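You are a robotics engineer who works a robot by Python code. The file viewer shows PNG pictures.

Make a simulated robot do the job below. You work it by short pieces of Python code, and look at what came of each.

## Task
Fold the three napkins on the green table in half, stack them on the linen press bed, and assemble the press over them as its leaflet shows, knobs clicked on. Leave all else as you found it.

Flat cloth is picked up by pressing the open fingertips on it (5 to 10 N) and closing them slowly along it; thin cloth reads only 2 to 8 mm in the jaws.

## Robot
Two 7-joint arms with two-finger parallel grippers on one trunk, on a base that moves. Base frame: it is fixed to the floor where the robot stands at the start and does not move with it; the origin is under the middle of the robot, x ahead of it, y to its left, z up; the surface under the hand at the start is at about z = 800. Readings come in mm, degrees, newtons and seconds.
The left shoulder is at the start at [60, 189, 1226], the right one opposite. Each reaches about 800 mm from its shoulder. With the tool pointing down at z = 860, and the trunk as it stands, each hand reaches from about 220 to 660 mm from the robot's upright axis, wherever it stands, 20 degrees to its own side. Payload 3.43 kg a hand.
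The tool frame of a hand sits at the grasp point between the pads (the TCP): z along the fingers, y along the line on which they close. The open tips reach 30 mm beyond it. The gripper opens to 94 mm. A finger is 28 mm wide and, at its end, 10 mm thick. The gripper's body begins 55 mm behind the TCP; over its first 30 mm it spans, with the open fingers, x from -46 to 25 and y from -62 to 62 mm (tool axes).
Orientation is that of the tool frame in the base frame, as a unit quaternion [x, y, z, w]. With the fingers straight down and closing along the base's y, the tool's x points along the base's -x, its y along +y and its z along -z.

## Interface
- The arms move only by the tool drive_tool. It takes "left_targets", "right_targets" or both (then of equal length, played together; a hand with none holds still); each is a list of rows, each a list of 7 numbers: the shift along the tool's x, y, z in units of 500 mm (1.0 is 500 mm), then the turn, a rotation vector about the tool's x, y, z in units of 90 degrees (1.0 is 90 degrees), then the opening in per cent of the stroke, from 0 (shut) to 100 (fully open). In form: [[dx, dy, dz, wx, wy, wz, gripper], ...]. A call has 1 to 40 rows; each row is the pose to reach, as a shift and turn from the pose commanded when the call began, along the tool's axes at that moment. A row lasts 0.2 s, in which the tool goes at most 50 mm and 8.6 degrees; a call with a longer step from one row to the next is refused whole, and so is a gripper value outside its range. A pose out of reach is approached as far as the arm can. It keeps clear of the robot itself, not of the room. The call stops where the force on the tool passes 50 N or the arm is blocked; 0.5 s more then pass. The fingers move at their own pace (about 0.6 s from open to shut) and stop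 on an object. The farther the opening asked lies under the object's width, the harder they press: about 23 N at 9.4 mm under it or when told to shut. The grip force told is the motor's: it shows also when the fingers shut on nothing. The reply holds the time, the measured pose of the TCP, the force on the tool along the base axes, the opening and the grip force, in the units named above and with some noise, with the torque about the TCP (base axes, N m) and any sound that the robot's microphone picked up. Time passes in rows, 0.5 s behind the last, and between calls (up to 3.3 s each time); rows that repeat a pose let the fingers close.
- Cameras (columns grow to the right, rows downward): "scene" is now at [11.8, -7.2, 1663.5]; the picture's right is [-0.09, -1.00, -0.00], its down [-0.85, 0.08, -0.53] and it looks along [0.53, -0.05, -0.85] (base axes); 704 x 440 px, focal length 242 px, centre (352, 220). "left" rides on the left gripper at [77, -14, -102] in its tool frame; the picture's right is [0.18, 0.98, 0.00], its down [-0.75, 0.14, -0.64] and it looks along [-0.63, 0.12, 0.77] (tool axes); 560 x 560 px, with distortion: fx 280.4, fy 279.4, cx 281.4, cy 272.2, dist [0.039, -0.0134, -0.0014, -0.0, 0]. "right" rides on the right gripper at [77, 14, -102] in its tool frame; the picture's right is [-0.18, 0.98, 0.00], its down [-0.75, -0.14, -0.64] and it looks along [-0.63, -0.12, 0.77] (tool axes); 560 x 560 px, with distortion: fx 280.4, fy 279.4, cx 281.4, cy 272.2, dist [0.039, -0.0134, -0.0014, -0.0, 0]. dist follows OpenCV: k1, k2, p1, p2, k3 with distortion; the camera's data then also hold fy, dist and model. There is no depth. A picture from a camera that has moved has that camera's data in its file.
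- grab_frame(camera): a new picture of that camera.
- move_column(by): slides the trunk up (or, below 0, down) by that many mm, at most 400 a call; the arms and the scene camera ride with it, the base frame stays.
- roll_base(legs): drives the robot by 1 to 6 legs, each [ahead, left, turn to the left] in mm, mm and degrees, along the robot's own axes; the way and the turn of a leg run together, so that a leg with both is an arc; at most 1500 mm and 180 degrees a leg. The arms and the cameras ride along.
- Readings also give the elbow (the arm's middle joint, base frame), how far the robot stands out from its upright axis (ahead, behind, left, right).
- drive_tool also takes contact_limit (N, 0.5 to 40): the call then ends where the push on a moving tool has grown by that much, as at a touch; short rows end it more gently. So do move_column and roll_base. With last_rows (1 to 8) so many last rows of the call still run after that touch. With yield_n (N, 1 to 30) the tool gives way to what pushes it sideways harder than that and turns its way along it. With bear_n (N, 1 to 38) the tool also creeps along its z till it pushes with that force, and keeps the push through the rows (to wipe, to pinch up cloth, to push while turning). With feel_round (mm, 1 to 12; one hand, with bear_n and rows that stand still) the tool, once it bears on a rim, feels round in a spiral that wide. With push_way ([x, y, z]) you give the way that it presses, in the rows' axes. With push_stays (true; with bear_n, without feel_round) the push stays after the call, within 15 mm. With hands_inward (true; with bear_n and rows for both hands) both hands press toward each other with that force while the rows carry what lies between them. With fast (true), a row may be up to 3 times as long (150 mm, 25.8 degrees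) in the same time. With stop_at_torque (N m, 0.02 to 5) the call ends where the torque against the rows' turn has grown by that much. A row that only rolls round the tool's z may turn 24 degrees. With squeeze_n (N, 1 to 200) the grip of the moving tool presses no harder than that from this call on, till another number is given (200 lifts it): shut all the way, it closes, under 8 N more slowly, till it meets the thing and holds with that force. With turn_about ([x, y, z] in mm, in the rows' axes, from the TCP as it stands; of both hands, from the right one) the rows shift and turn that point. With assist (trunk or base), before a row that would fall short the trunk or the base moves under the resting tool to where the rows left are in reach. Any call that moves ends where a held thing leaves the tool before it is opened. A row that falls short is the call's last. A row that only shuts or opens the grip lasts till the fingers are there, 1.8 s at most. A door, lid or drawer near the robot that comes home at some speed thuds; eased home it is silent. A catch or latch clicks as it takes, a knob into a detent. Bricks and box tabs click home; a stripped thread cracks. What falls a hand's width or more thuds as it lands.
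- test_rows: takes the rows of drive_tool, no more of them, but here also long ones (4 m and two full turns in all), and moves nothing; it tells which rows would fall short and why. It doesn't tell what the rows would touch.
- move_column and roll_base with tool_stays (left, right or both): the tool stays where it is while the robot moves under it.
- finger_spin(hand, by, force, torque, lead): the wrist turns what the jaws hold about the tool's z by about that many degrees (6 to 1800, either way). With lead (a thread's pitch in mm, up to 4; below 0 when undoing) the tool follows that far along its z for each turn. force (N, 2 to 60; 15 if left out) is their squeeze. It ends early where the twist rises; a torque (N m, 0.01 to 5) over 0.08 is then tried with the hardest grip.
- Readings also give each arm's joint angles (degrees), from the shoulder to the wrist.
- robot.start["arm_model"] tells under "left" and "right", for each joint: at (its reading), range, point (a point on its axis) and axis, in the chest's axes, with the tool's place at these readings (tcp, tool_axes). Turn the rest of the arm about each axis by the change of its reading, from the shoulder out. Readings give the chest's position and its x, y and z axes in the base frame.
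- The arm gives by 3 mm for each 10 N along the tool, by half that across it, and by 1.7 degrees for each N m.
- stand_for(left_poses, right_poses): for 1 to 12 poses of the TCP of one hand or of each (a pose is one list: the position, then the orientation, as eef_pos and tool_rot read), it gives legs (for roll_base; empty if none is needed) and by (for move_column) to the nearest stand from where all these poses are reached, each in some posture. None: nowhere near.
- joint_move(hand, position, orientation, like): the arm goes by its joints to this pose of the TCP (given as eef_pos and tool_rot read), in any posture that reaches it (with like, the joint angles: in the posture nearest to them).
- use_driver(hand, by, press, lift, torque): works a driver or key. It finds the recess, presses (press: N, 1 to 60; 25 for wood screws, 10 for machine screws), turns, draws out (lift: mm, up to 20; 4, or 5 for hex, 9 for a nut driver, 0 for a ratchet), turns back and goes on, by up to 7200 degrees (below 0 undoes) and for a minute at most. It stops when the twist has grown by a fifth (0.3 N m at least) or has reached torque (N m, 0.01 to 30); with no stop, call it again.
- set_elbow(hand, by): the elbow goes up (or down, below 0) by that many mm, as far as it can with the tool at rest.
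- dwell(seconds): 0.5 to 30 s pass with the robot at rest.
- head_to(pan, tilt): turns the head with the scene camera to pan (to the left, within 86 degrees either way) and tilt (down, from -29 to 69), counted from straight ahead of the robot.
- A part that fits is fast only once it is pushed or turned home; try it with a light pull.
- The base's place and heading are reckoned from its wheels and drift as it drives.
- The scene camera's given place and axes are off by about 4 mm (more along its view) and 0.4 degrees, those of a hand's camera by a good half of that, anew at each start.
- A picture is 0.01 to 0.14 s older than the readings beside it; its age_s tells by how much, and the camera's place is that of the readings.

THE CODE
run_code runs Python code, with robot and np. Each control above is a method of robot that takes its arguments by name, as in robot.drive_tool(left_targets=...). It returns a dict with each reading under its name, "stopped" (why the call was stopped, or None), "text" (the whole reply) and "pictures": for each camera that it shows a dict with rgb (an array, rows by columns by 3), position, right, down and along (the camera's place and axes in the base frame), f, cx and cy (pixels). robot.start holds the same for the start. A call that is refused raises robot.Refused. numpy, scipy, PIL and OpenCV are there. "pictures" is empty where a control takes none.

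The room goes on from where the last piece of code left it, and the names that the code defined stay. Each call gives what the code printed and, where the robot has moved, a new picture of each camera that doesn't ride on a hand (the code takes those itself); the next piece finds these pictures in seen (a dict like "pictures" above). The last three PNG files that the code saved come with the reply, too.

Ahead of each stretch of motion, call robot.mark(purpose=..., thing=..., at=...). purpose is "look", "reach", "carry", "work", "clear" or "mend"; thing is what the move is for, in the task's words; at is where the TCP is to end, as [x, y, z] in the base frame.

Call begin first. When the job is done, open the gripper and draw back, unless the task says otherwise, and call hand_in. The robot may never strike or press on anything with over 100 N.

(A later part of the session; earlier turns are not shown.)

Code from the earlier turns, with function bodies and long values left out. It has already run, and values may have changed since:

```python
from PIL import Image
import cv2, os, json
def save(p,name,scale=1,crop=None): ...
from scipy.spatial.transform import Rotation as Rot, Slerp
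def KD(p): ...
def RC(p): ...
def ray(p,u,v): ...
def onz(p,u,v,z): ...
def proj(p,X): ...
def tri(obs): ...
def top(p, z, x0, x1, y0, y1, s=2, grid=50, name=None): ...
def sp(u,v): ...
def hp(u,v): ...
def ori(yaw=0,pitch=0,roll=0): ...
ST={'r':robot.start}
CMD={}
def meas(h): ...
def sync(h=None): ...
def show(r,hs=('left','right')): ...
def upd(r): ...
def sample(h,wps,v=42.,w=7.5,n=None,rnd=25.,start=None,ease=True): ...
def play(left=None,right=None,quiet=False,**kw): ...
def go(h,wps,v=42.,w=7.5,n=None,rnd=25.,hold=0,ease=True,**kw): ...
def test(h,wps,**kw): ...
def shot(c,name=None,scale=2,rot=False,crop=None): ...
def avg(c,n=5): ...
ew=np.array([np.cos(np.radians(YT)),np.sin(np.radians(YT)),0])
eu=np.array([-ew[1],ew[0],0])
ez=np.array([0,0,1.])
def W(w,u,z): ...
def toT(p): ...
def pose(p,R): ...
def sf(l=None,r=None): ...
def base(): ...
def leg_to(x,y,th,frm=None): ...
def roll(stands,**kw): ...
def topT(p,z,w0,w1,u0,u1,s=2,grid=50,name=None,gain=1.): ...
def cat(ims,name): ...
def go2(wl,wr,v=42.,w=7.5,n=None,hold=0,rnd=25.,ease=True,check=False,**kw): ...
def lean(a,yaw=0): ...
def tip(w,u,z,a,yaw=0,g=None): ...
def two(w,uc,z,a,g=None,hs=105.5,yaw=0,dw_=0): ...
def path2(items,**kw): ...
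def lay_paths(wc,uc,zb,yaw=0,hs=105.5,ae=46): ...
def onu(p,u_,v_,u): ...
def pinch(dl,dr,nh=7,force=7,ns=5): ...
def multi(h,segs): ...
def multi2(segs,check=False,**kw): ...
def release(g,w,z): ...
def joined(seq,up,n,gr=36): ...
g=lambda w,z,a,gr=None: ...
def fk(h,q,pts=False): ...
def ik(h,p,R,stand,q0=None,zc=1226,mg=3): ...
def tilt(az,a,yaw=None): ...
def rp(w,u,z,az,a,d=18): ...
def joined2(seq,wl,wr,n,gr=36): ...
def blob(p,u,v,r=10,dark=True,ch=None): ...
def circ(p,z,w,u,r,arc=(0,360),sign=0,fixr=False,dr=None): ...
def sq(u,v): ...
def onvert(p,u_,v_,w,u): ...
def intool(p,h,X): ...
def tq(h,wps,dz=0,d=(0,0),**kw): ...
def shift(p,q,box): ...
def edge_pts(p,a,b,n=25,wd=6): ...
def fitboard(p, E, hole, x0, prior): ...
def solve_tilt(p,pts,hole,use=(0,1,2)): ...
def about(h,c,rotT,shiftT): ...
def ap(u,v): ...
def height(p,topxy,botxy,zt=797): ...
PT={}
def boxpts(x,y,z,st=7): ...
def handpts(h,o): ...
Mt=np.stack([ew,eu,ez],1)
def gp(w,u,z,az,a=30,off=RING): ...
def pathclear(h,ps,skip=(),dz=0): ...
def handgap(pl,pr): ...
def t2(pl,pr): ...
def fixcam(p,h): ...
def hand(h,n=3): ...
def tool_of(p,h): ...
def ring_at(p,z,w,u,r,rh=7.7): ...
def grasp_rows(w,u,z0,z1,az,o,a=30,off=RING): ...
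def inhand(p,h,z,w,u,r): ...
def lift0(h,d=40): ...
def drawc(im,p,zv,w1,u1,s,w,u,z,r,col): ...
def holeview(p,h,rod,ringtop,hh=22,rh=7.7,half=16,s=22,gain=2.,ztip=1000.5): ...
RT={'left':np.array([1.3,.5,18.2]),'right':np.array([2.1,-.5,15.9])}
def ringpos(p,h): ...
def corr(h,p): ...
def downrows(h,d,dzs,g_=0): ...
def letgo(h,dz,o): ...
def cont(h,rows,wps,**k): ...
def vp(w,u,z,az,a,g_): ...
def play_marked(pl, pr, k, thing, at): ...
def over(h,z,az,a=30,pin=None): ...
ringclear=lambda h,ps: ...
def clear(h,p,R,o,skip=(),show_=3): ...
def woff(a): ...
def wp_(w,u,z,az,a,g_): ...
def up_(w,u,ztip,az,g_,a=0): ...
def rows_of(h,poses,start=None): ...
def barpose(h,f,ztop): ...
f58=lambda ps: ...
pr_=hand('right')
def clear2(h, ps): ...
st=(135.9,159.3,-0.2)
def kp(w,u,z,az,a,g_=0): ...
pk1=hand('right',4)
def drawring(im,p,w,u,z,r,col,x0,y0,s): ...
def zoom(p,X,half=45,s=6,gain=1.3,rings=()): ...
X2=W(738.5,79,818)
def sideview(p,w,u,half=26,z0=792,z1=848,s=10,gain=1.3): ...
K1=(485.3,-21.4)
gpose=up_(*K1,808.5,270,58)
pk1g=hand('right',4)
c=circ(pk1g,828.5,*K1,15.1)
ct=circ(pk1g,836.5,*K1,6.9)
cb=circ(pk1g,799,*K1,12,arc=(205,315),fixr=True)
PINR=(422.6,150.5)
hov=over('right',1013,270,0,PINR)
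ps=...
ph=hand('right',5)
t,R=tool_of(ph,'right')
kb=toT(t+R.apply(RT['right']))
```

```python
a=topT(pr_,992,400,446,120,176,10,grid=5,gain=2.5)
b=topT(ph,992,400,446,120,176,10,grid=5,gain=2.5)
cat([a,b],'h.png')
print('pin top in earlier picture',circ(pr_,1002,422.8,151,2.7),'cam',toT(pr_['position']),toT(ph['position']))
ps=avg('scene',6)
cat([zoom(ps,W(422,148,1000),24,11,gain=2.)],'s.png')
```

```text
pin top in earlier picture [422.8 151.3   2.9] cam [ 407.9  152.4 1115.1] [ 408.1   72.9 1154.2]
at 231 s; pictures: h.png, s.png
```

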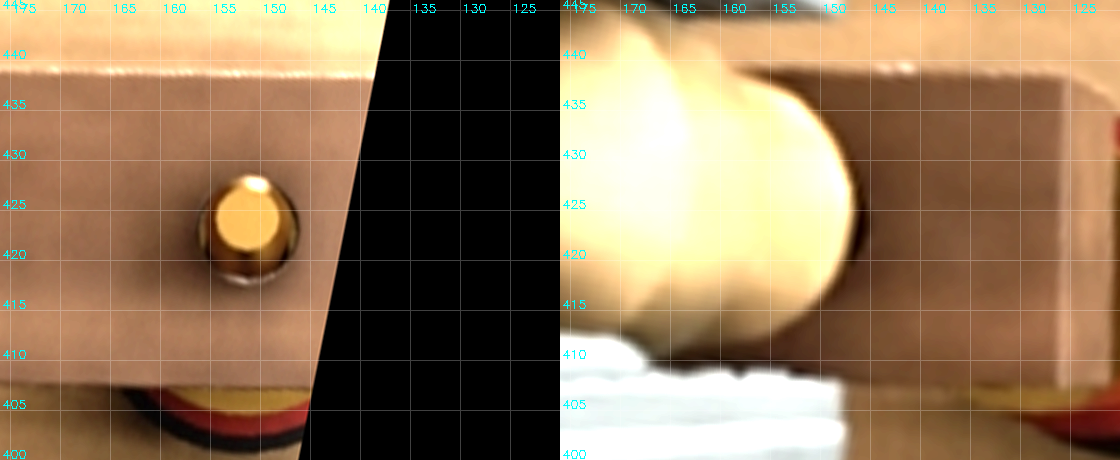

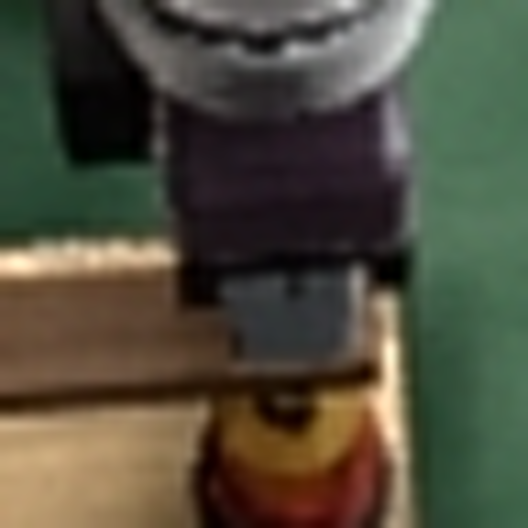

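```python
def kbz(r,h='right'):
    p=np.array(r[h+'_eef_pos']);R=Rot.from_quat(r[h+'_tool_rot']);return np.round(toT(p+R.apply(RT[h])),1)
d=W(0.1,0.7,0)
ps=downrows('right',d,[4,8,11,13,15,17,19,21,22])
robot.mark(purpose='work',thing='knob',at=list(map(float,ps[-1][0])))
r=play(right=ps,contact_limit=7)
print(kbz(r))
ph2=hand('right',4)
cat([np.array(ph2['rgb']).astype(np.uint8),zoom(ph2,W(*PINR,1003),40,7,gain=1.4)],'h.png')
```

```text
t 233.8 stopped: stopped in row 9 (right hand): the force on the tool changed by as much as was asked; the commanded pose now lies on the row's line, as far along as the tool got
  right [ 446.9   32.2 1033. ] ypr [75.  -0.   0.3] F [0.0, -0.4, 1.7] T [-0.01, 0.08, 0.0] w 28.5 g 23.4 q [-38, 0, 32, 116, 0, 32, -52]
  | right joints allow a turn about the tool's z of: [220.0, -120.0]
  | stopped in row 9 (right hand): the force on the tool changed by as much as was asked; the commanded pose now lies on the row's line, as far along as the tool got
[422.9 149.9 994.8]
at 234 s; pictures: scene, h.png
```

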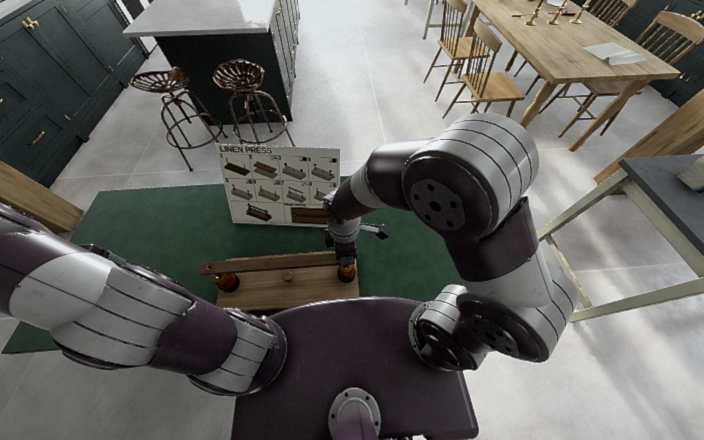

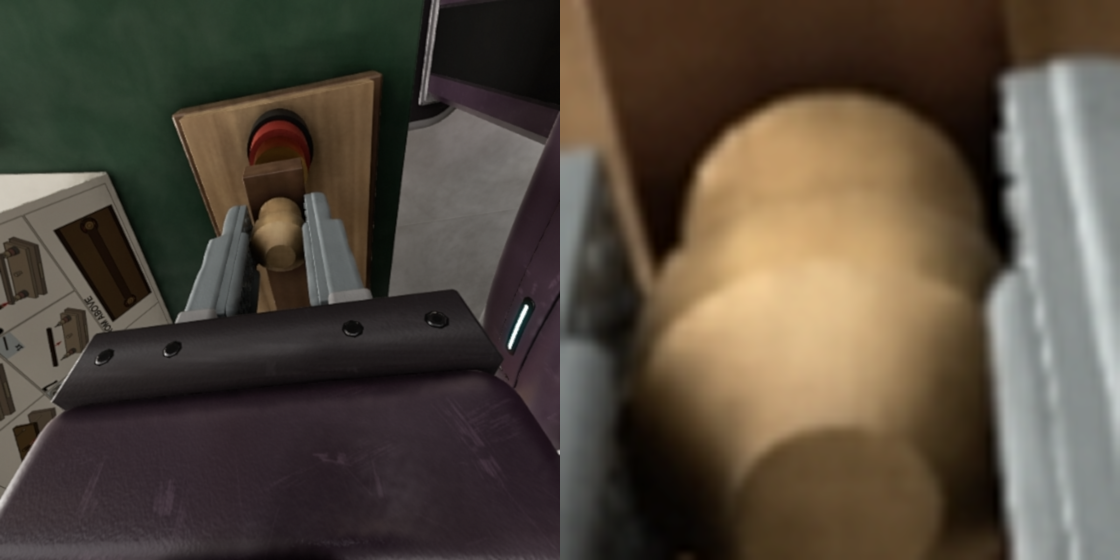

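```python
p,R=CMD['right']
robot.mark(purpose='work',thing='knob',at=list(map(float,p-3*ez)))
r=play(right=[(p,R,0)]*6,bear_n=25)
print(kbz(r))
ph3=hand('right',4)
t,R=tool_of(ph3,'right');kt=toT(t+R.apply(RT['right']))+[0,0,37.5]
print('knob top expected',kt,'seen',circ(ph3,kt[2],kt[0],kt[1],6.8))
cat([np.array(ph3['rgb']).astype(np.uint8),zoom(ph3,W(*PINR,1003),40,7,gain=1.4)],'h.png')
```

```text
t 235.3 stopped: None
  right [ 446.7   32.4 1029.1] ypr [75.   0.1 -0.1] F [-3.3, -3.5, 24.7] T [-0.03, -0.11, 0.04] w 28.8 g 22.4 q [-38, 1, 33, 116, 0, 31, -52]
  | right joints allow a turn about the tool's z of: [220.0, -120.0]
  | heard: snap
[423.  150.1 990.9]
knob top expected [ 423.   150.5 1028.3] seen [422.8 151.8   6.9]
at 235 s; pictures: scene, h.png
```

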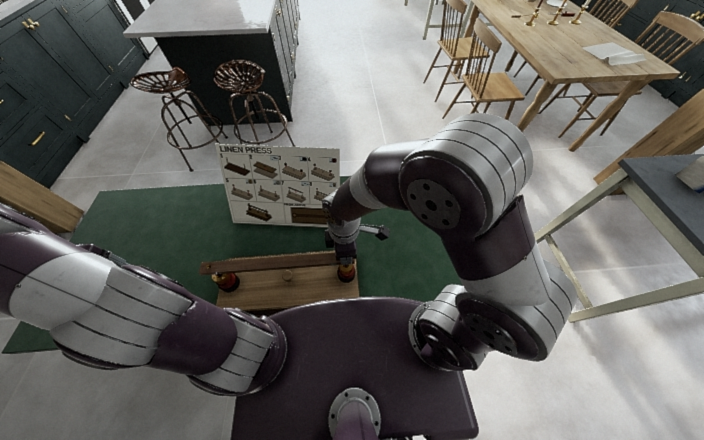

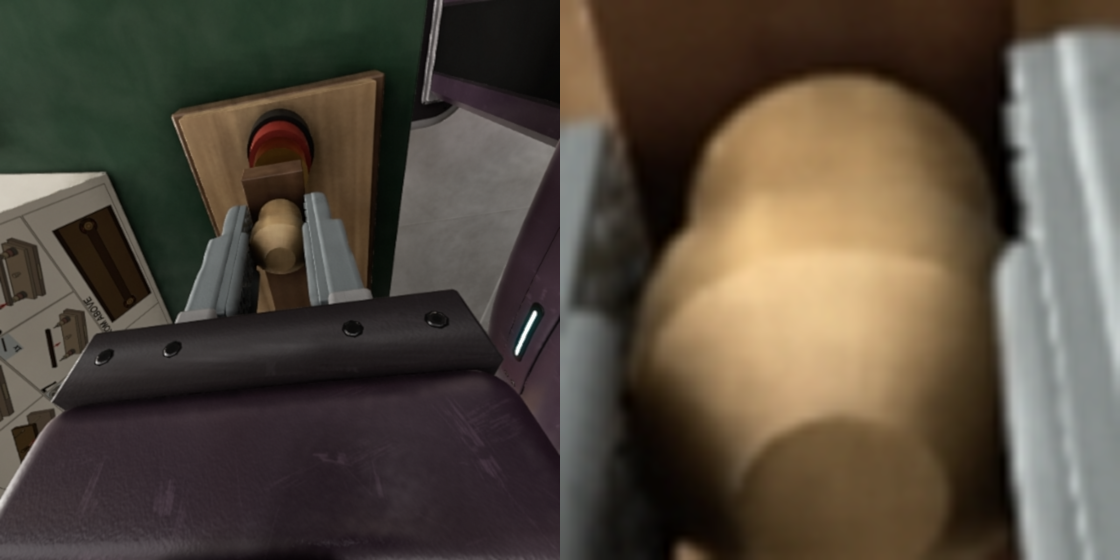

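```python
p,R=CMD['right']
robot.mark(purpose='work',thing='knob',at=list(map(float,p+2*ez)))
r=upd(robot.drive_tool(right_targets=rows_of('right',[(p+z*ez,R,0) for z in (4,7.5,10,10,10)])));show(r,['right'])
print(kbz(r))
```

```text
t 236.4 stopped: None
  right [ 446.7   32.2 1029.1] ypr [75.   0.1  0.1] F [-2.6, 0.0, -4.4] T [0.04, -0.16, 0.04] w 28.8 g 23.1 q [-38, 0, 32, 116, 0, 31, -52]
  | right joints allow a turn about the tool's z of: [220.0, -120.0]
[422.9 149.9 990.9]
at 236 s; pictures: scene
```

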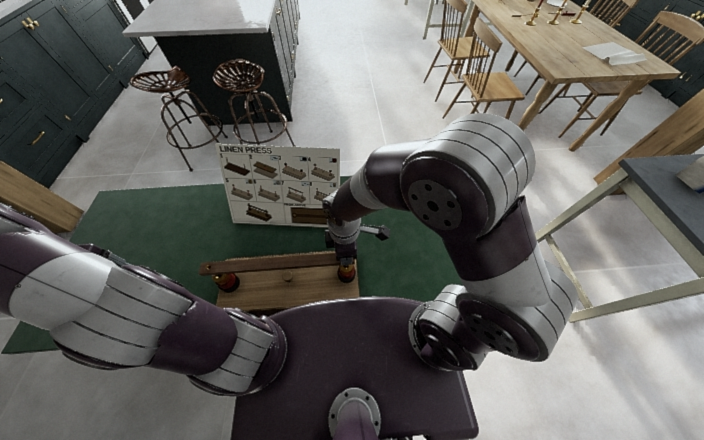

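```python
p,R=meas('right');p=p+1.5*ez;CMD['right']=(p,R)
AZ2,A2=262,-22
K2=(737.5,81)
r0=[(p-1*ez,R,58),(p-1*ez,R,58),(p+14*ez,R,58),(p+42*ez,R,58)]
hov2=kp(K2[0],K2[1]-14,868,AZ2,A2,58)
Rn=cont('right',r0,[kp(450,135,1066,269,-2,58),kp(570,65,1010,266,-12,58),kp(700,55,915,AZ2,A2,58),hov2],v=40)
print(len(Rn),robot.test_rows(right_targets=rows_of('right',Rn+[kp(*K2,822,AZ2,A2,58)]))['text'])
PT['knobR']=[421.5,148,15.2,1029]
print(pathclear('right',Rn[3:],('bar','knob1','knob1t')),clear2('right',Rn))
print(clear('right',*kp(*K2,822,AZ2,A2)[:2],55,('bar','knob1','knob1t'),5))
```

```text
16 every row is in reach
[(17.1, 'knobR', 2), (28.5, 'knob2t', 12), (30.7, 'knob2', 12), (46.0, 'rodR', 2)] [13, 13, 25, 52, 56, 53, 47, 62, 90, 115, 140, 160, 185, 210, 232, 243]
[(7.1, 'table'), (11.0, 'knob2'), (17.2, 'knob2t'), (43.3, 'leaffoot'), (43.3, 'leaflet')]
at 236 s; pictures: scene
```

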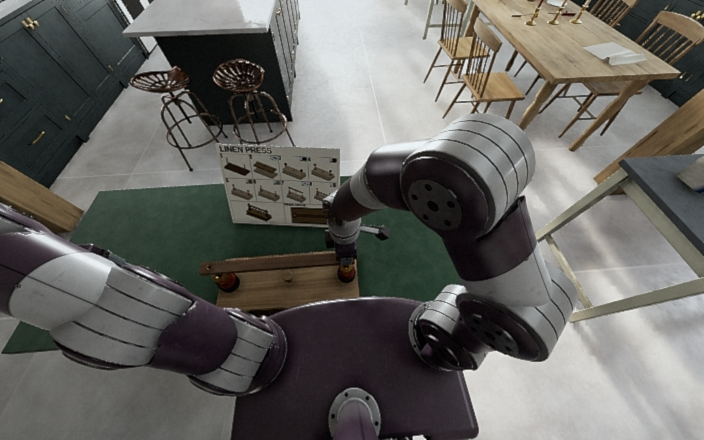

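```python
r0=[(p-1*ez,R,58),(p-1*ez,R,58),(p+16*ez,R,58),(p+46*ez,R,58)]
Rn=cont('right',r0,[kp(450,135,1072,269,-2,58),kp(570,65,1015,266,-12,58),kp(700,55,915,AZ2,A2,58),hov2],v=40)
print(len(Rn),robot.test_rows(right_targets=rows_of('right',Rn))['text'],pathclear('right',Rn[3:],('bar','knob1','knob1t')))
robot.mark(purpose='clear',thing='knob',at=list(map(float,r0[-1][0])))
r=play_marked(None,Rn,4,'knob',hov2[0])
pk2=hand('right',4)
c=circ(pk2,828.5,*K2,15.1);ct=circ(pk2,836.5,c[0],c[1],6.9);cb=circ(pk2,799,c[0],c[1],12,arc=(200,320),fixr=True);print(c,ct,cb,toT(pk2['position']))
cat([np.array(pk2['rgb']).astype(np.uint8),zoom(pk2,W(*K2,820),56,5,rings=[(*c[:2],828.5,c[2],(0,255,0)),(*cb[:2],799,12,(255,0,255)),(*ct[:2],836.5,ct[2],(255,0,0))])],'h.png')
```

```text
16 every row is in reach [(20.9, 'knobR', 0), (28.5, 'knob2t', 12), (30.7, 'knob2', 12), (50.6, 'rodR', 0)]
t 241.8 stopped: None
  right [ 725.6 -137.6  884.2] ypr [66.4 22.   0.5] F [-0.6, 0.0, 0.6] T [-0.06, -0.08, -0.02] w 54.7 g 0.0 q [-1, 64, 18, 51, 30, 48, -101]
  | right joints allow a turn about the tool's z of: [270.0, -70.0]
[737.   79.9  15. ] [736.6  79.2   7. ] [737.2  79.4  12. ] [706.6 -46.2 952. ]
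at 242 s; pictures: scene, h.png
```

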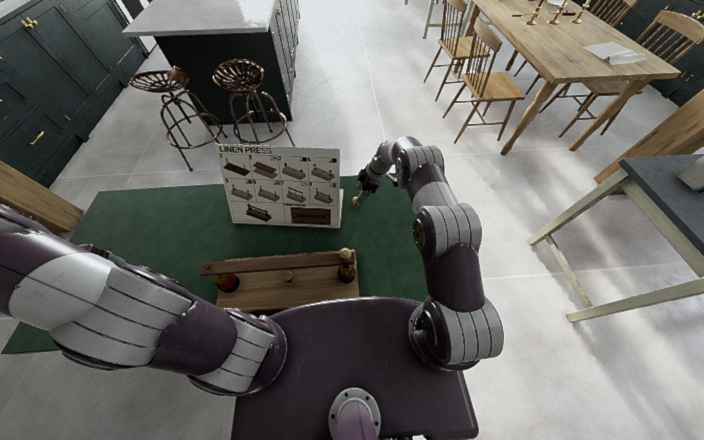

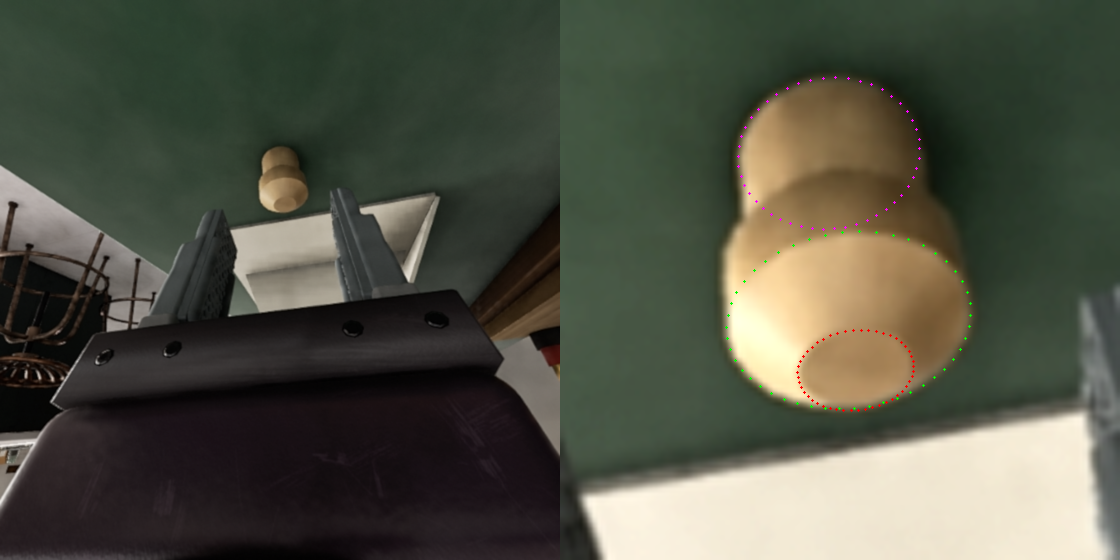

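```python
K2=(736.8,79.8)
gpose=kp(*K2,823,AZ2,A2,58)
robot.mark(purpose='reach',thing='knob',at=list(map(float,gpose[0])))
ps=sample('right',[gpose],v=20,rnd=10)
ps+=[(gpose[0],gpose[1],0)]*2
r=play(right=ps)
pk2g=hand('right',4)
c=circ(pk2g,828.5,*K2,15.1);ct=circ(pk2g,836.5,*K2,6.9);cb=circ(pk2g,799,*K2,12,arc=(200,320),fixr=True);print(c,ct,cb)
cat([np.array(pk2g['rgb']).astype(np.uint8),zoom(pk2g,W(*K2,820),56,5,rings=[(*c[:2],828.5,c[2],(0,255,0)),(*cb[:2],799,12,(255,0,255)),(*ct[:2],836.5,ct[2],(255,0,0))])],'h.png')
print(toT(tool_of(pk2g,'right')[0]))
```

```text
t 243.6 stopped: None
  right [ 729.  -124.   838.8] ypr [66.5 21.8 -0.2] F [-0.7, 0.0, 0.6] T [-0.06, -0.09, -0.03] w 28.5 g 23.2 q [-3, 70, 18, 46, 31, 45, -101]
  | right joints allow a turn about the tool's z of: [270.0, -70.0]
[740.3  81.8  15.3] [736.8  78.8   6.7] [737.8  80.1  12. ]
[735.9  73.  838.6]
at 244 s; pictures: scene, h.png
```

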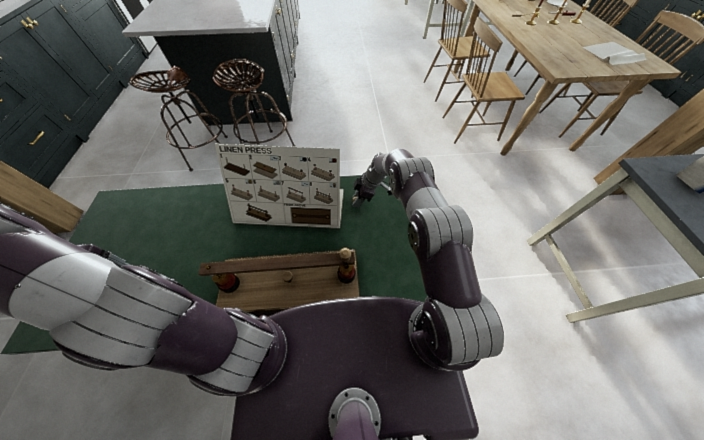

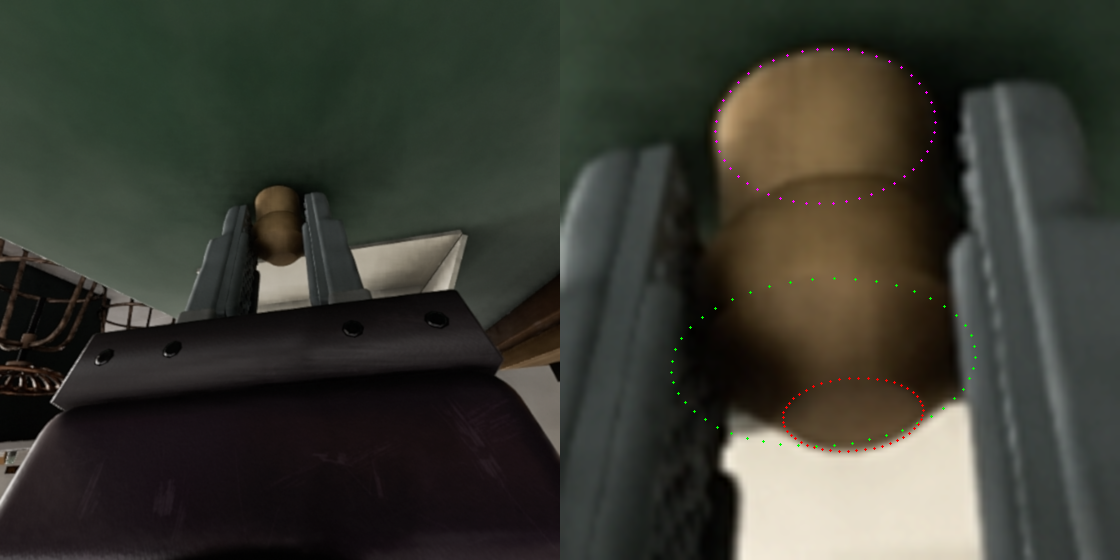

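```python
RT['right']=intool(pk2g,'right',W(737.5,79.9,799));print(RT['right'])
PINL=(423,518)
ov=lambda w,u,z,az=AZ2: over('right',z,az,A2,(w,u))
hov=ov(*PINL,1019)
ps=sample('right',[ov(732,74,840),ov(610,70,935),ov(525,190,1012),ov(478,370,1036),ov(430,500,1034),hov],v=44,rnd=35)
print(len(ps),robot.test_rows(right_targets=rows_of('right',ps+[ov(*PINL,990)]))['text'],pathclear('right',ps,('bar','knob1','knob1t','knob2','knob2t','table')),clear2('right',ps))
print([np.round(toT(p+R.apply(RT['right']))).astype(int).tolist() for p,R,_ in ps], handgap([CMD['left']+(80,)],ps))
q=np.array(ST['r']['right_joint angles'])
for p_,R_,_ in ps[::2]:
    q,e=ik('right',p_,R_,st,q0=q,zc=1156);print(np.round(q).astype(int).tolist(),round(e,1),end=' ')
```

```text
[ 8.2 -0.4 39.4]
18 every row is in reach [(24.7, 'rodL', 17), (48.0, 'leaflet', 0), (49.5, 'whL', 17), (57.8, 'leaffoot', 0)] [239, 218, 186, 155, 131, 112, 96, 91, 83, 74, 67, 62, 59, 55, 50, 49, 44, 34]
[[734, 77, 821], [713, 74, 853], [682, 72, 879], [648, 71, 905], [617, 75, 930], [592, 95, 951], [571, 126, 971], [549, 156, 990], [530, 188, 1007], [516, 225, 1017], [505, 265, 1022], [495, 305, 1027], [484, 346, 1033], [472, 385, 1035], [458, 425, 1035], [443, 464, 1035], [429, 502, 1029], [423, 518, 1019]] 145
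[-3, 66, 17, 50, 30, 47, -100] 0.0 [-2, 45, 25, 69, 34, 42, -105] 0.0 [-3, 27, 30, 87, 37, 38, -109] 0.0 [-11, 16, 30, 97, 38, 36, -102] 0.0 [-23, 9, 28, 102, 35, 34, -88] 0.0 [-35, 10, 27, 98, 30, 33, -71] 0.0 [-46, 16, 25, 89, 23, 35, -53] 0.0 [-56, 24, 22, 77, 16, 37, -37] 0.0 [-64, 37, 17, 63, 10, 43, -25] 0.0
at 244 s; pictures: scene
```

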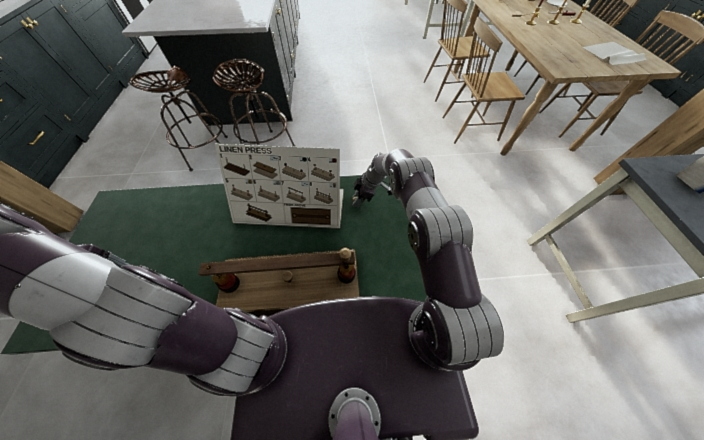

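```python
robot.mark(purpose='carry',thing='knob',at=list(map(float,hov[0])))
r=play(right=ps)
ph=hand('right',6)
t,R=tool_of(ph,'right');kb=toT(t+R.apply(RT['right']));print('knob bottom',kb,'cam',toT(ph['position']))
cat([np.array(ph['rgb']).astype(np.uint8),zoom(ph,W(*PINL,1008),40,7,gain=1.6,rings=[(kb[0],kb[1],kb[2],12,(255,0,255)),(*PINL,1002,2.9,(0,255,0)),(*PINL,992,5,(0,160,255))]),topT(ph,992,395,451,490,560,10,grid=5,gain=2.2)],'h.png')
```

```text
t 247.8 stopped: None
  right [ 542.6  381.  1057.9] ypr [66.3 21.9  0.3] F [-0.8, -0.3, 0.6] T [-0.02, -0.09, -0.03] w 28.5 g 23.0 q [-65, 43, 12, 65, 10, 39, -23]
  | right joints allow a turn about the tool's z of: [190.0, -150.0]
knob bottom [ 424.1  518.2 1018.3] cam [ 392.5  405.8 1125.3]
at 248 s; pictures: scene, h.png
```

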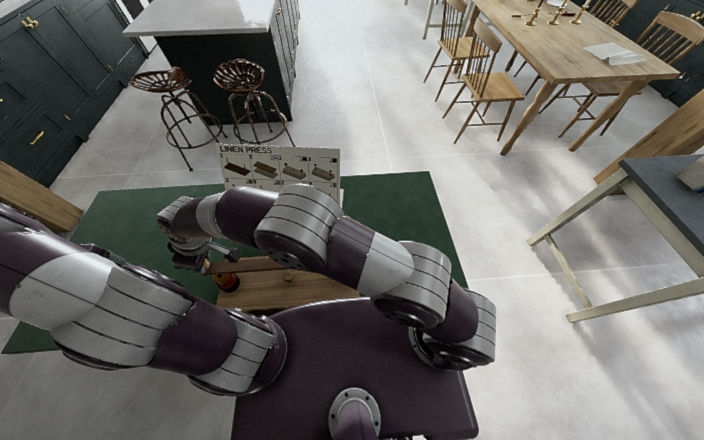

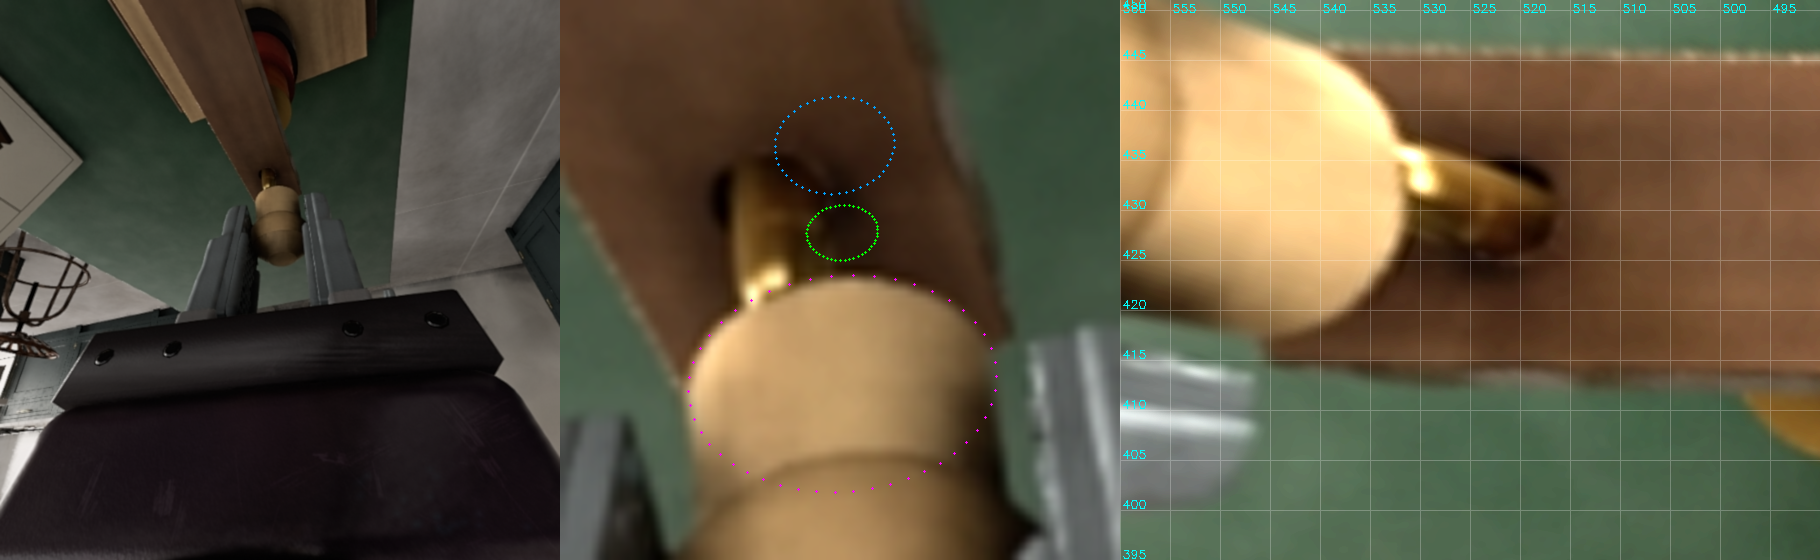

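```python
a=topT(ph,992,400,460,440,545,10,grid=5,gain=2.6)
Image.fromarray(a).save('h.png')
print('hole',circ(ph,992,430,521.6,5,arc=(-150,30),fixr=True),circ(ph,992,430,521.6,5,arc=(-150,30)))
# rings, seen on the robot's side of the bar
ims=[]
for z,rr in [(881,29.5),(903,25),(926,20.5)]:
    c=circ(ph,z,429,521,rr,arc=(150,260),fixr=True);c2=circ(ph,z,429,521,rr,arc=(150,260));print(z,c,c2)
    ims.append((c[0],c[1],z,rr,(0,255,0)))
cat([zoom(ph,W(425,515,903),60,6,gain=3.5),zoom(ph,W(425,515,903),60,6,gain=3.5,rings=[(429.9,521.6,z,rr,(0,255,0)) for z,rr in [(858,29.5),(881,29.5),(903,25),(926,20.5)]])],'s.png')
```

```text
hole [430.2 521.3   5. ] [430.3 520.9   4.7]
881 [430.  521.2  29.5] [428.1 520.6  27.7]
903 [430.5 522.8  25. ] [429.8 522.6  24.4]
926 [430.1 519.4  20.5] [423.1 517.4  13.9]
at 248 s; pictures: h.png, s.png
```

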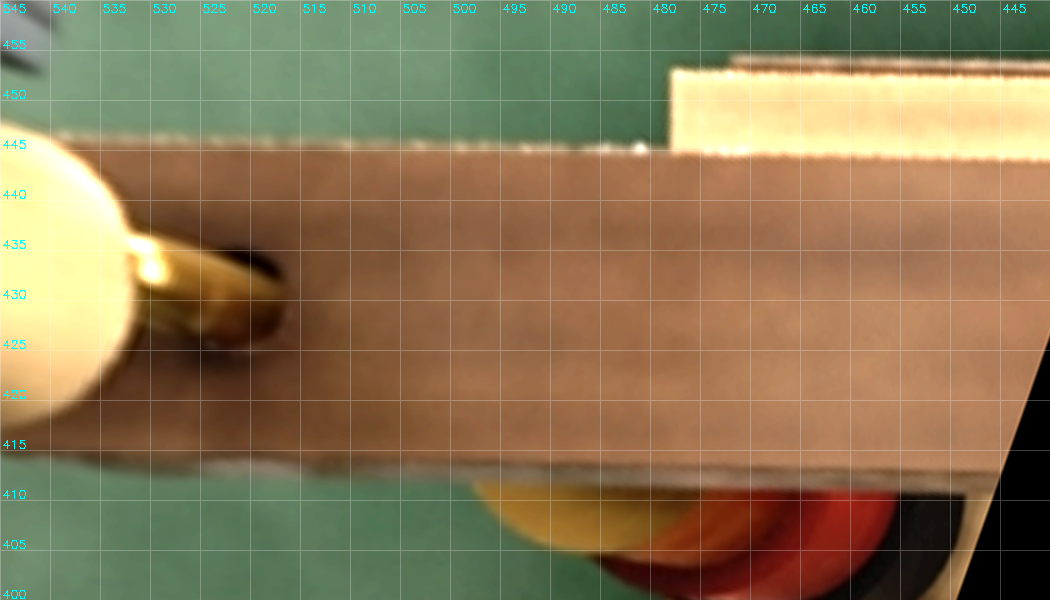

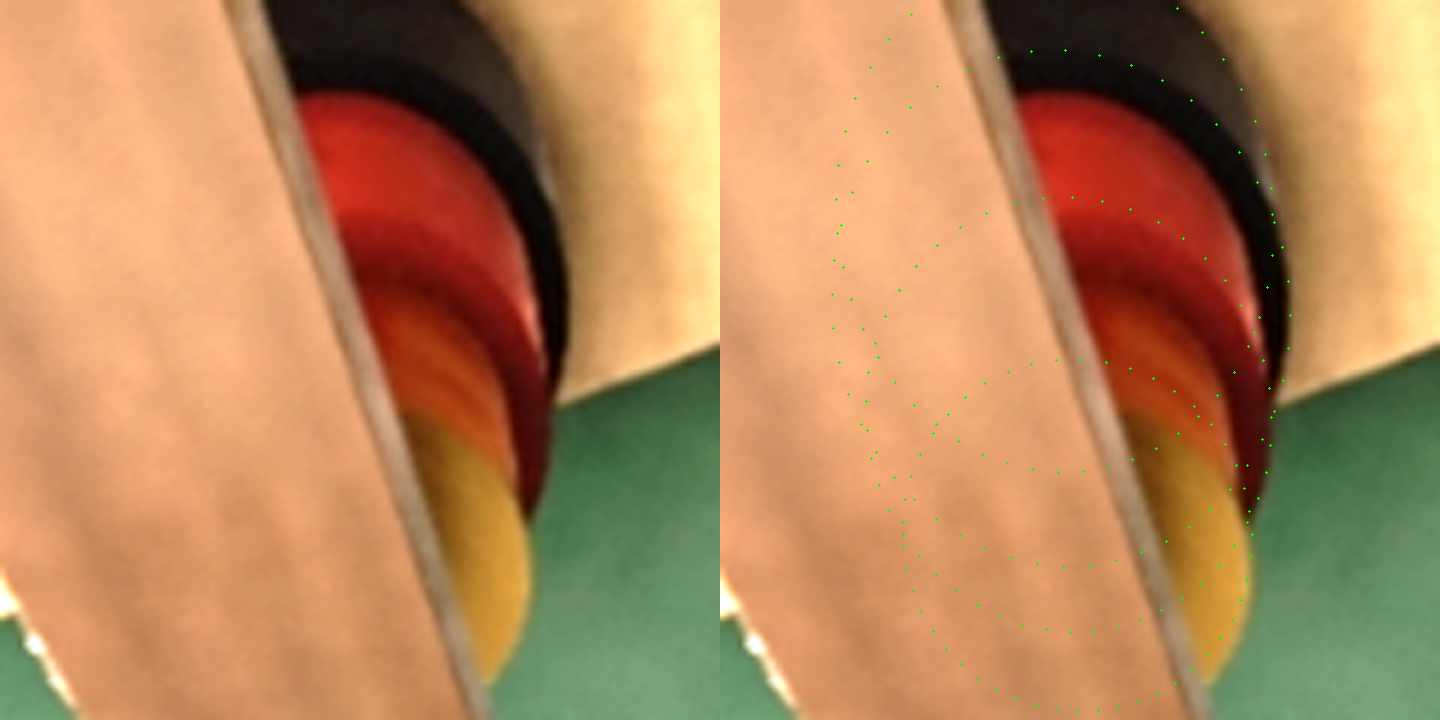

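```python
d=W(5.0,2.3,0)
ps=downrows('right',d*0.6,[3])+downrows('right',d,[7,11,14,17,19,21,23,25,27,28])
robot.mark(purpose='work',thing='knob',at=list(map(float,ps[-1][0])))
r=play(right=ps,contact_limit=7)
print(kbz(r))
ph2=hand('right',4)
t,R=tool_of(ph2,'right');kb=toT(t+R.apply(RT['right']));print('knob bottom',kb,'cam',toT(ph2['position']))
cat([np.array(ph2['rgb']).astype(np.uint8),zoom(ph2,W(429,520.5,1003),40,7,gain=1.6,rings=[(kb[0],kb[1],kb[2],12,(255,0,255))])],'h.png')
```

```text
t 250.7 stopped: stopped in row 11 (right hand): the force on the tool changed by as much as was asked; the commanded pose now lies on the row's line, as far along as the tool got
  right [ 548.   382.1 1034.3] ypr [66.2 22.1  0.3] F [-2.1, -0.5, 1.1] T [-0.02, -0.05, -0.02] w 28.5 g 22.7 q [-65, 45, 13, 64, 11, 37, -24]
  | right joints allow a turn about the tool's z of: [190.0, -150.0]
  | stopped in row 11 (right hand): the force on the tool changed by as much as was asked; the commanded pose now lies on the row's line, as far along as the tool got
[429.  520.3 994.7]
knob bottom [429.  520.6 994.6] cam [ 397.5  407.9 1101.4]
at 251 s; pictures: scene, h.png
```

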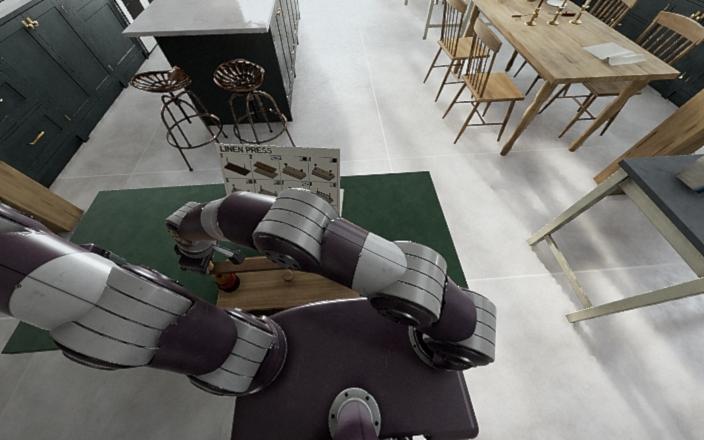

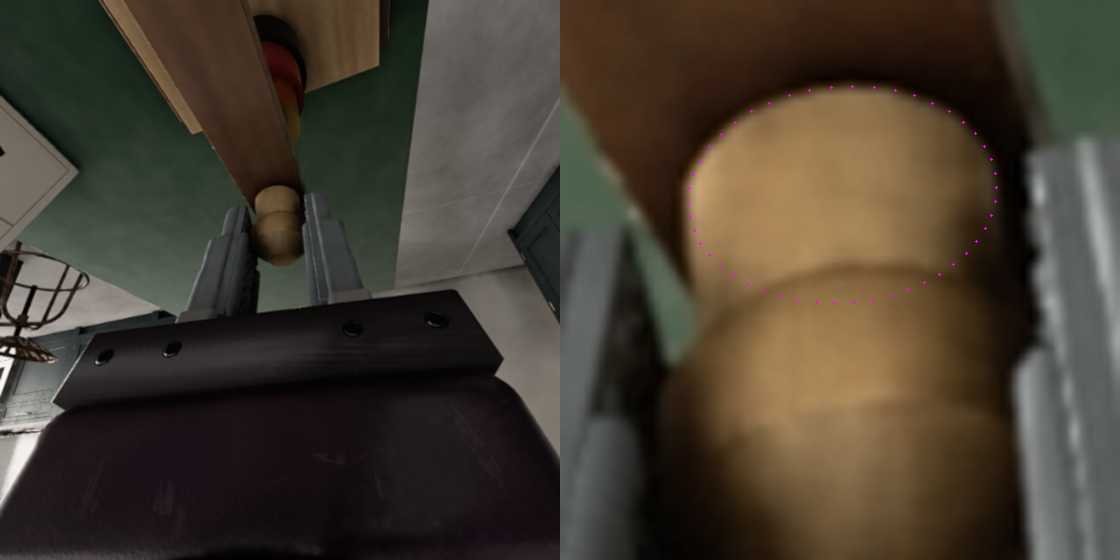

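```python
p,R=CMD['right']
dn=R.inv().apply([0,0,-1.]);pw=0.7*dn+0.3*np.array([0,0,1.]);pw/=np.linalg.norm(pw);print(dn,pw)
robot.mark(purpose='work',thing='knob',at=list(map(float,p-3*ez)))
r=play(right=[(p,R,0)]*6,bear_n=25,push_way=list(map(float,pw)))
print(kbz(r),np.array(r['right_ft_force'])@Mt)
ph3=hand('right',4)
t,R=tool_of(ph3,'right');kb=toT(t+R.apply(RT['right']))
cat([np.array(ph3['rgb']).astype(np.uint8),zoom(ph3,W(429,520.5,1003),40,7,gain=1.6,rings=[(kb[0],kb[1],kb[2],12,(255,0,255))])],'h.png')
```

```text
[ 0.4 -0.   0.9] [ 0.3 -0.   1. ]
t 252.2 stopped: None
  right [ 547.9  383.3 1029.5] ypr [66.7 22.4  0. ] F [-5.3, -6.3, 19.5] T [0.01, -0.11, -0.05] w 28.8 g 23.1 q [-65, 46, 13, 63, 11, 37, -25]
  | right joints allow a turn about the tool's z of: [190.0, -150.0]
  | heard: snap
[428.8 521.6 990. ] [-3.4 -7.5 19.5]
at 252 s; pictures: scene, h.png
```

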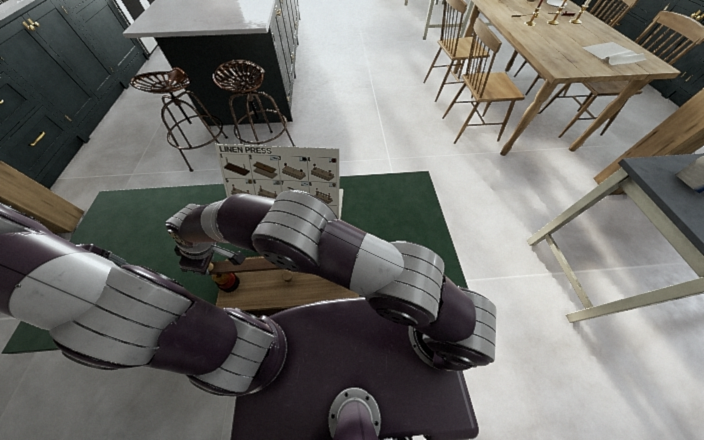

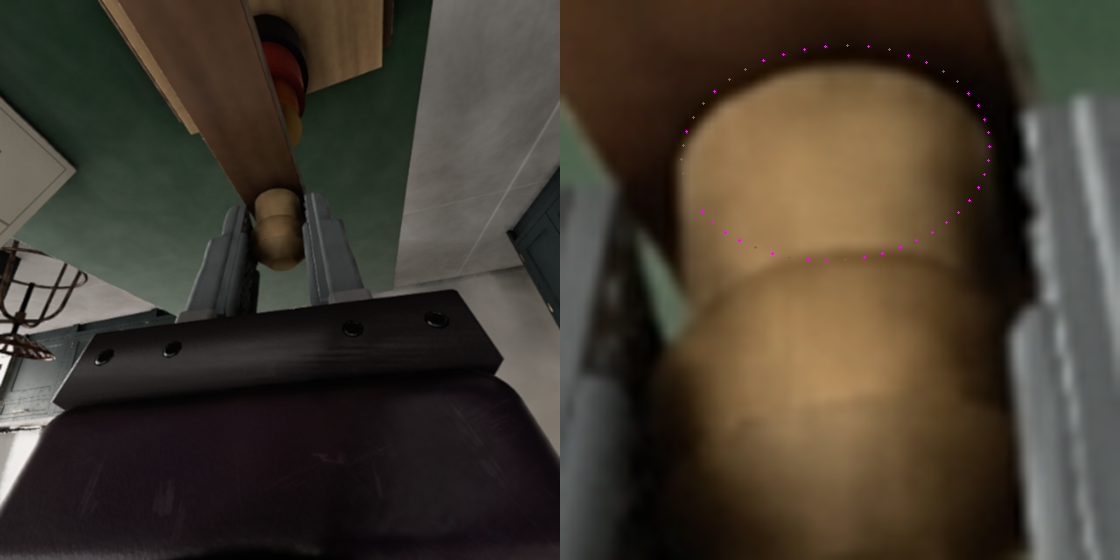

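```python
p,R=CMD['right'];tz=R.apply([0,0,1.])
back=-6.9*tz
robot.mark(purpose='work',thing='knob',at=list(map(float,p+1*ez)))
r=upd(robot.drive_tool(right_targets=rows_of('right',[(p+x,R,0) for x in (.5*back,back,back+1.7*ez,back+1.7*ez,back+1.7*ez)])));show(r,['right'])
print(kbz(r),np.array(r['right_ft_force'])@Mt)
```

```text
t 253.2 stopped: None
  right [ 547.9  383.2 1029.4] ypr [66.6 22.3 -0. ] F [-2.1, 2.8, 5.1] T [0.11, -0.21, -0.05] w 28.5 g 22.6 q [-65, 46, 14, 64, 11, 36, -25]
  | right joints allow a turn about the tool's z of: [190.0, -150.0]
[428.8 521.5 989.9] [-2.8  2.1  5.1]
at 253 s; pictures: scene
```

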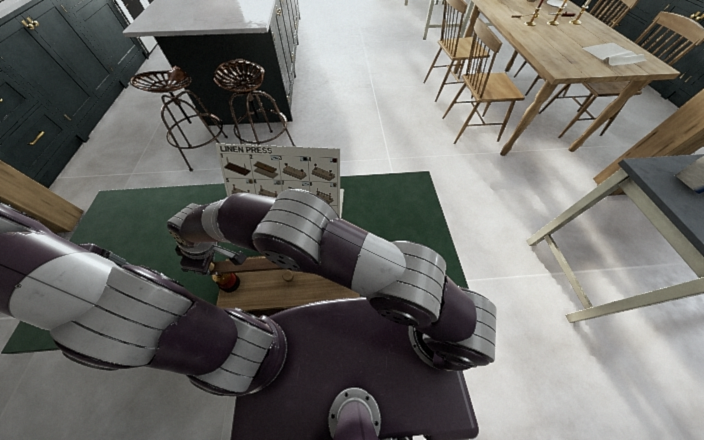

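```python
x=W(-0.3,0.3,3.3)
r=upd(robot.drive_tool(right_targets=rows_of('right',[(p+x,R,0)]*3)));show(r,['right'])
print(kbz(r),np.array(r['right_ft_force'])@Mt)
ph4=hand('right',4)
t,R_=tool_of(ph4,'right');kb=toT(t+R_.apply(RT['right']))
cat([np.array(ph4['rgb']).astype(np.uint8),zoom(ph4,W(429,520.5,1003),40,7,gain=1.6,rings=[(kb[0],kb[1],kb[2],12,(255,0,255))])],'h.png')
```

```text
t 253.9 stopped: None
  right [ 547.5  382.9 1029.4] ypr [66.7 21.9 -0.1] F [-0.8, 1.1, -0.2] T [-0.03, -0.25, -0.05] w 28.5 g 22.9 q [-65, 46, 13, 64, 10, 37, -24]
  | right joints allow a turn about the tool's z of: [190.0, -150.0]
[428.5 520.8 989.8] [-1.1  0.8 -0.2]
at 254 s; pictures: scene, h.png
```

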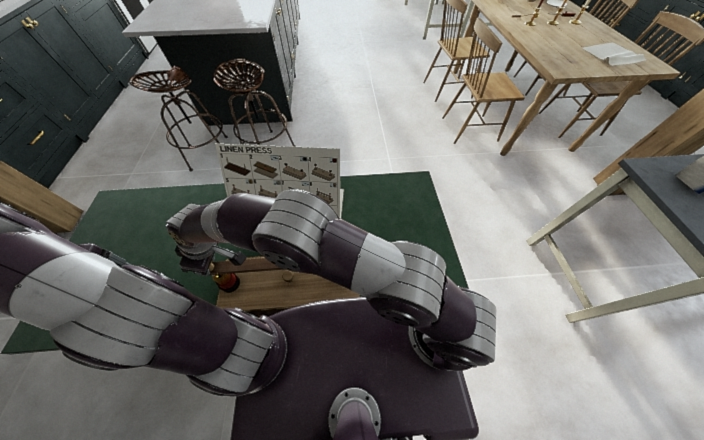

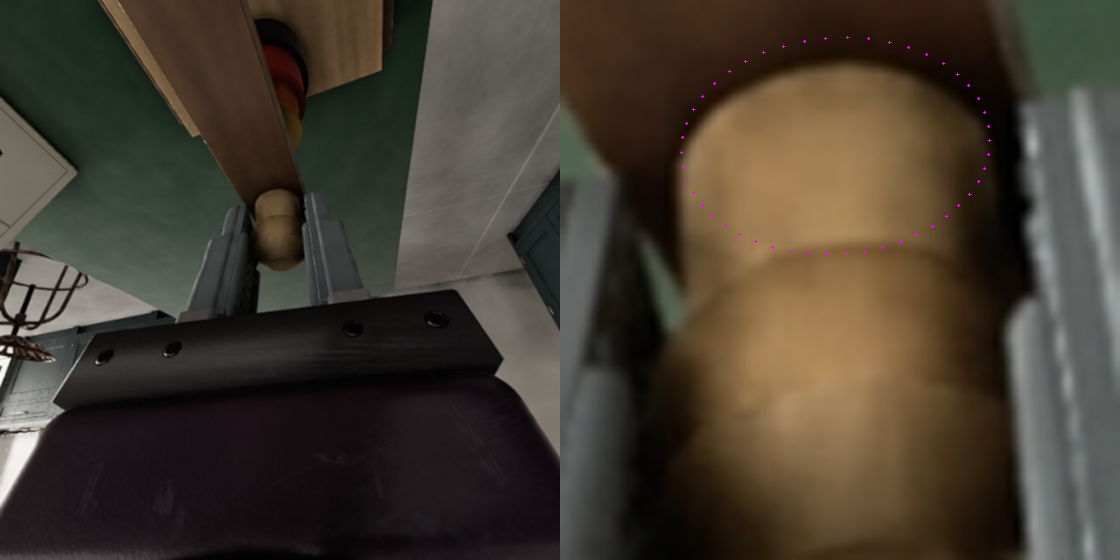

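```python
x=W(0,0,2.7)
r=upd(robot.drive_tool(right_targets=rows_of('right',[(p+x,R,0)]*3)));show(r,['right'])
print(kbz(r),np.array(r['right_ft_force'])@Mt)
```

```text
t 254.6 stopped: None
  right [ 547.6  382.9 1029.5] ypr [66.9 21.7 -0.1] F [-1.7, 2.9, -6.1] T [-0.03, -0.22, -0.04] w 28.5 g 22.8 q [-65, 46, 13, 64, 10, 37, -24]
  | right joints allow a turn about the tool's z of: [190.0, -150.0]
[428.6 520.7 989.9] [-2.4  2.3 -6.1]
at 255 s; pictures: scene
```

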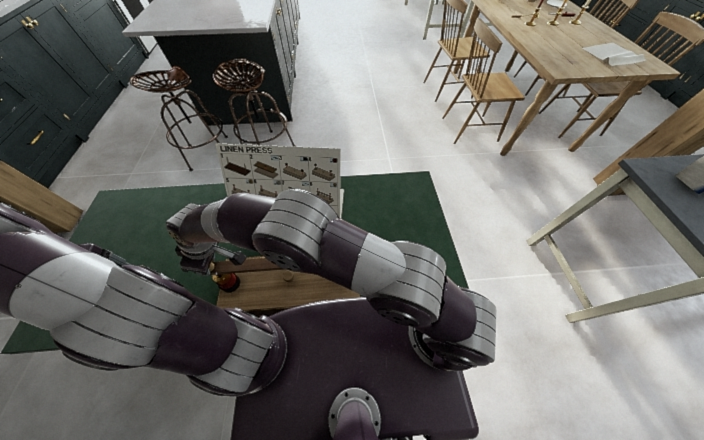

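```python
p,R=meas('right');tz=R.apply([0,0,1.]);CMD['right']=(p+2.8*ez,R)
PT['knobL']=[428.6,520.7,15.2,1029]
r0=[(p,R,60),(p,R,60),(p+14*ez-4*tz,R,60),(p+38*ez-12*tz,R,60)]
endp=up_(430,-130,1000,270,80)
Rn=cont('right',r0,[kp(445,455,1076,AZ2,A2,65),kp(480,250,1080,266,-12,75),kp(470,40,1070,270,-3,80),endp],v=44,rnd=35)
print(len(Rn),robot.test_rows(right_targets=rows_of('right',Rn))['text'],pathclear('right',Rn[3:],('bar','knob1','knob1t','knob2','knob2t')),clear2('right',Rn))
ok='every row' in robot.test_rows(right_targets=rows_of('right',Rn))['text'] and pathclear('right',Rn[3:],('bar','knob1','knob1t','knob2','knob2t'))[0][0]>12
if ok:
    robot.mark(purpose='clear',thing='knob',at=list(map(float,endp[0])))
    r=play(right=Rn)
    ps=avg('scene',8)
    Image.fromarray(zoom(ps,W(470,331,900),105,6,gain=1.5)).save('s.png')
    cat([np.array(hand('left',3)['rgb']).astype(np.uint8),np.array(hand('right',3)['rgb']).astype(np.uint8)],'h.png')
```

```text
21 every row is in reach [(22.8, 'knobL', 0), (33.1, 'knobR', 9), (49.1, 'rodL', 0), (61.9, 'rodR', 9)] [8, 8, 23, 54, 58, 65, 69, 70, 71, 72, 73, 72, 70, 69, 73, 92, 118, 150, 184, 214, 228]
t 259.3 stopped: None
  right [ 376.3 -238.7 1028.2] ypr [74.4  0.3  0.4] F [-0.3, -0.1, 0.9] T [-0.02, -0.05, 0.02] w 74.6 g 0.1 q [24, -3, 32, 125, 0, 27, -114]
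  | right joints allow a turn about the tool's z of: [280.0, -50.0]
at 259 s; pictures: scene, s.png, h.png
```

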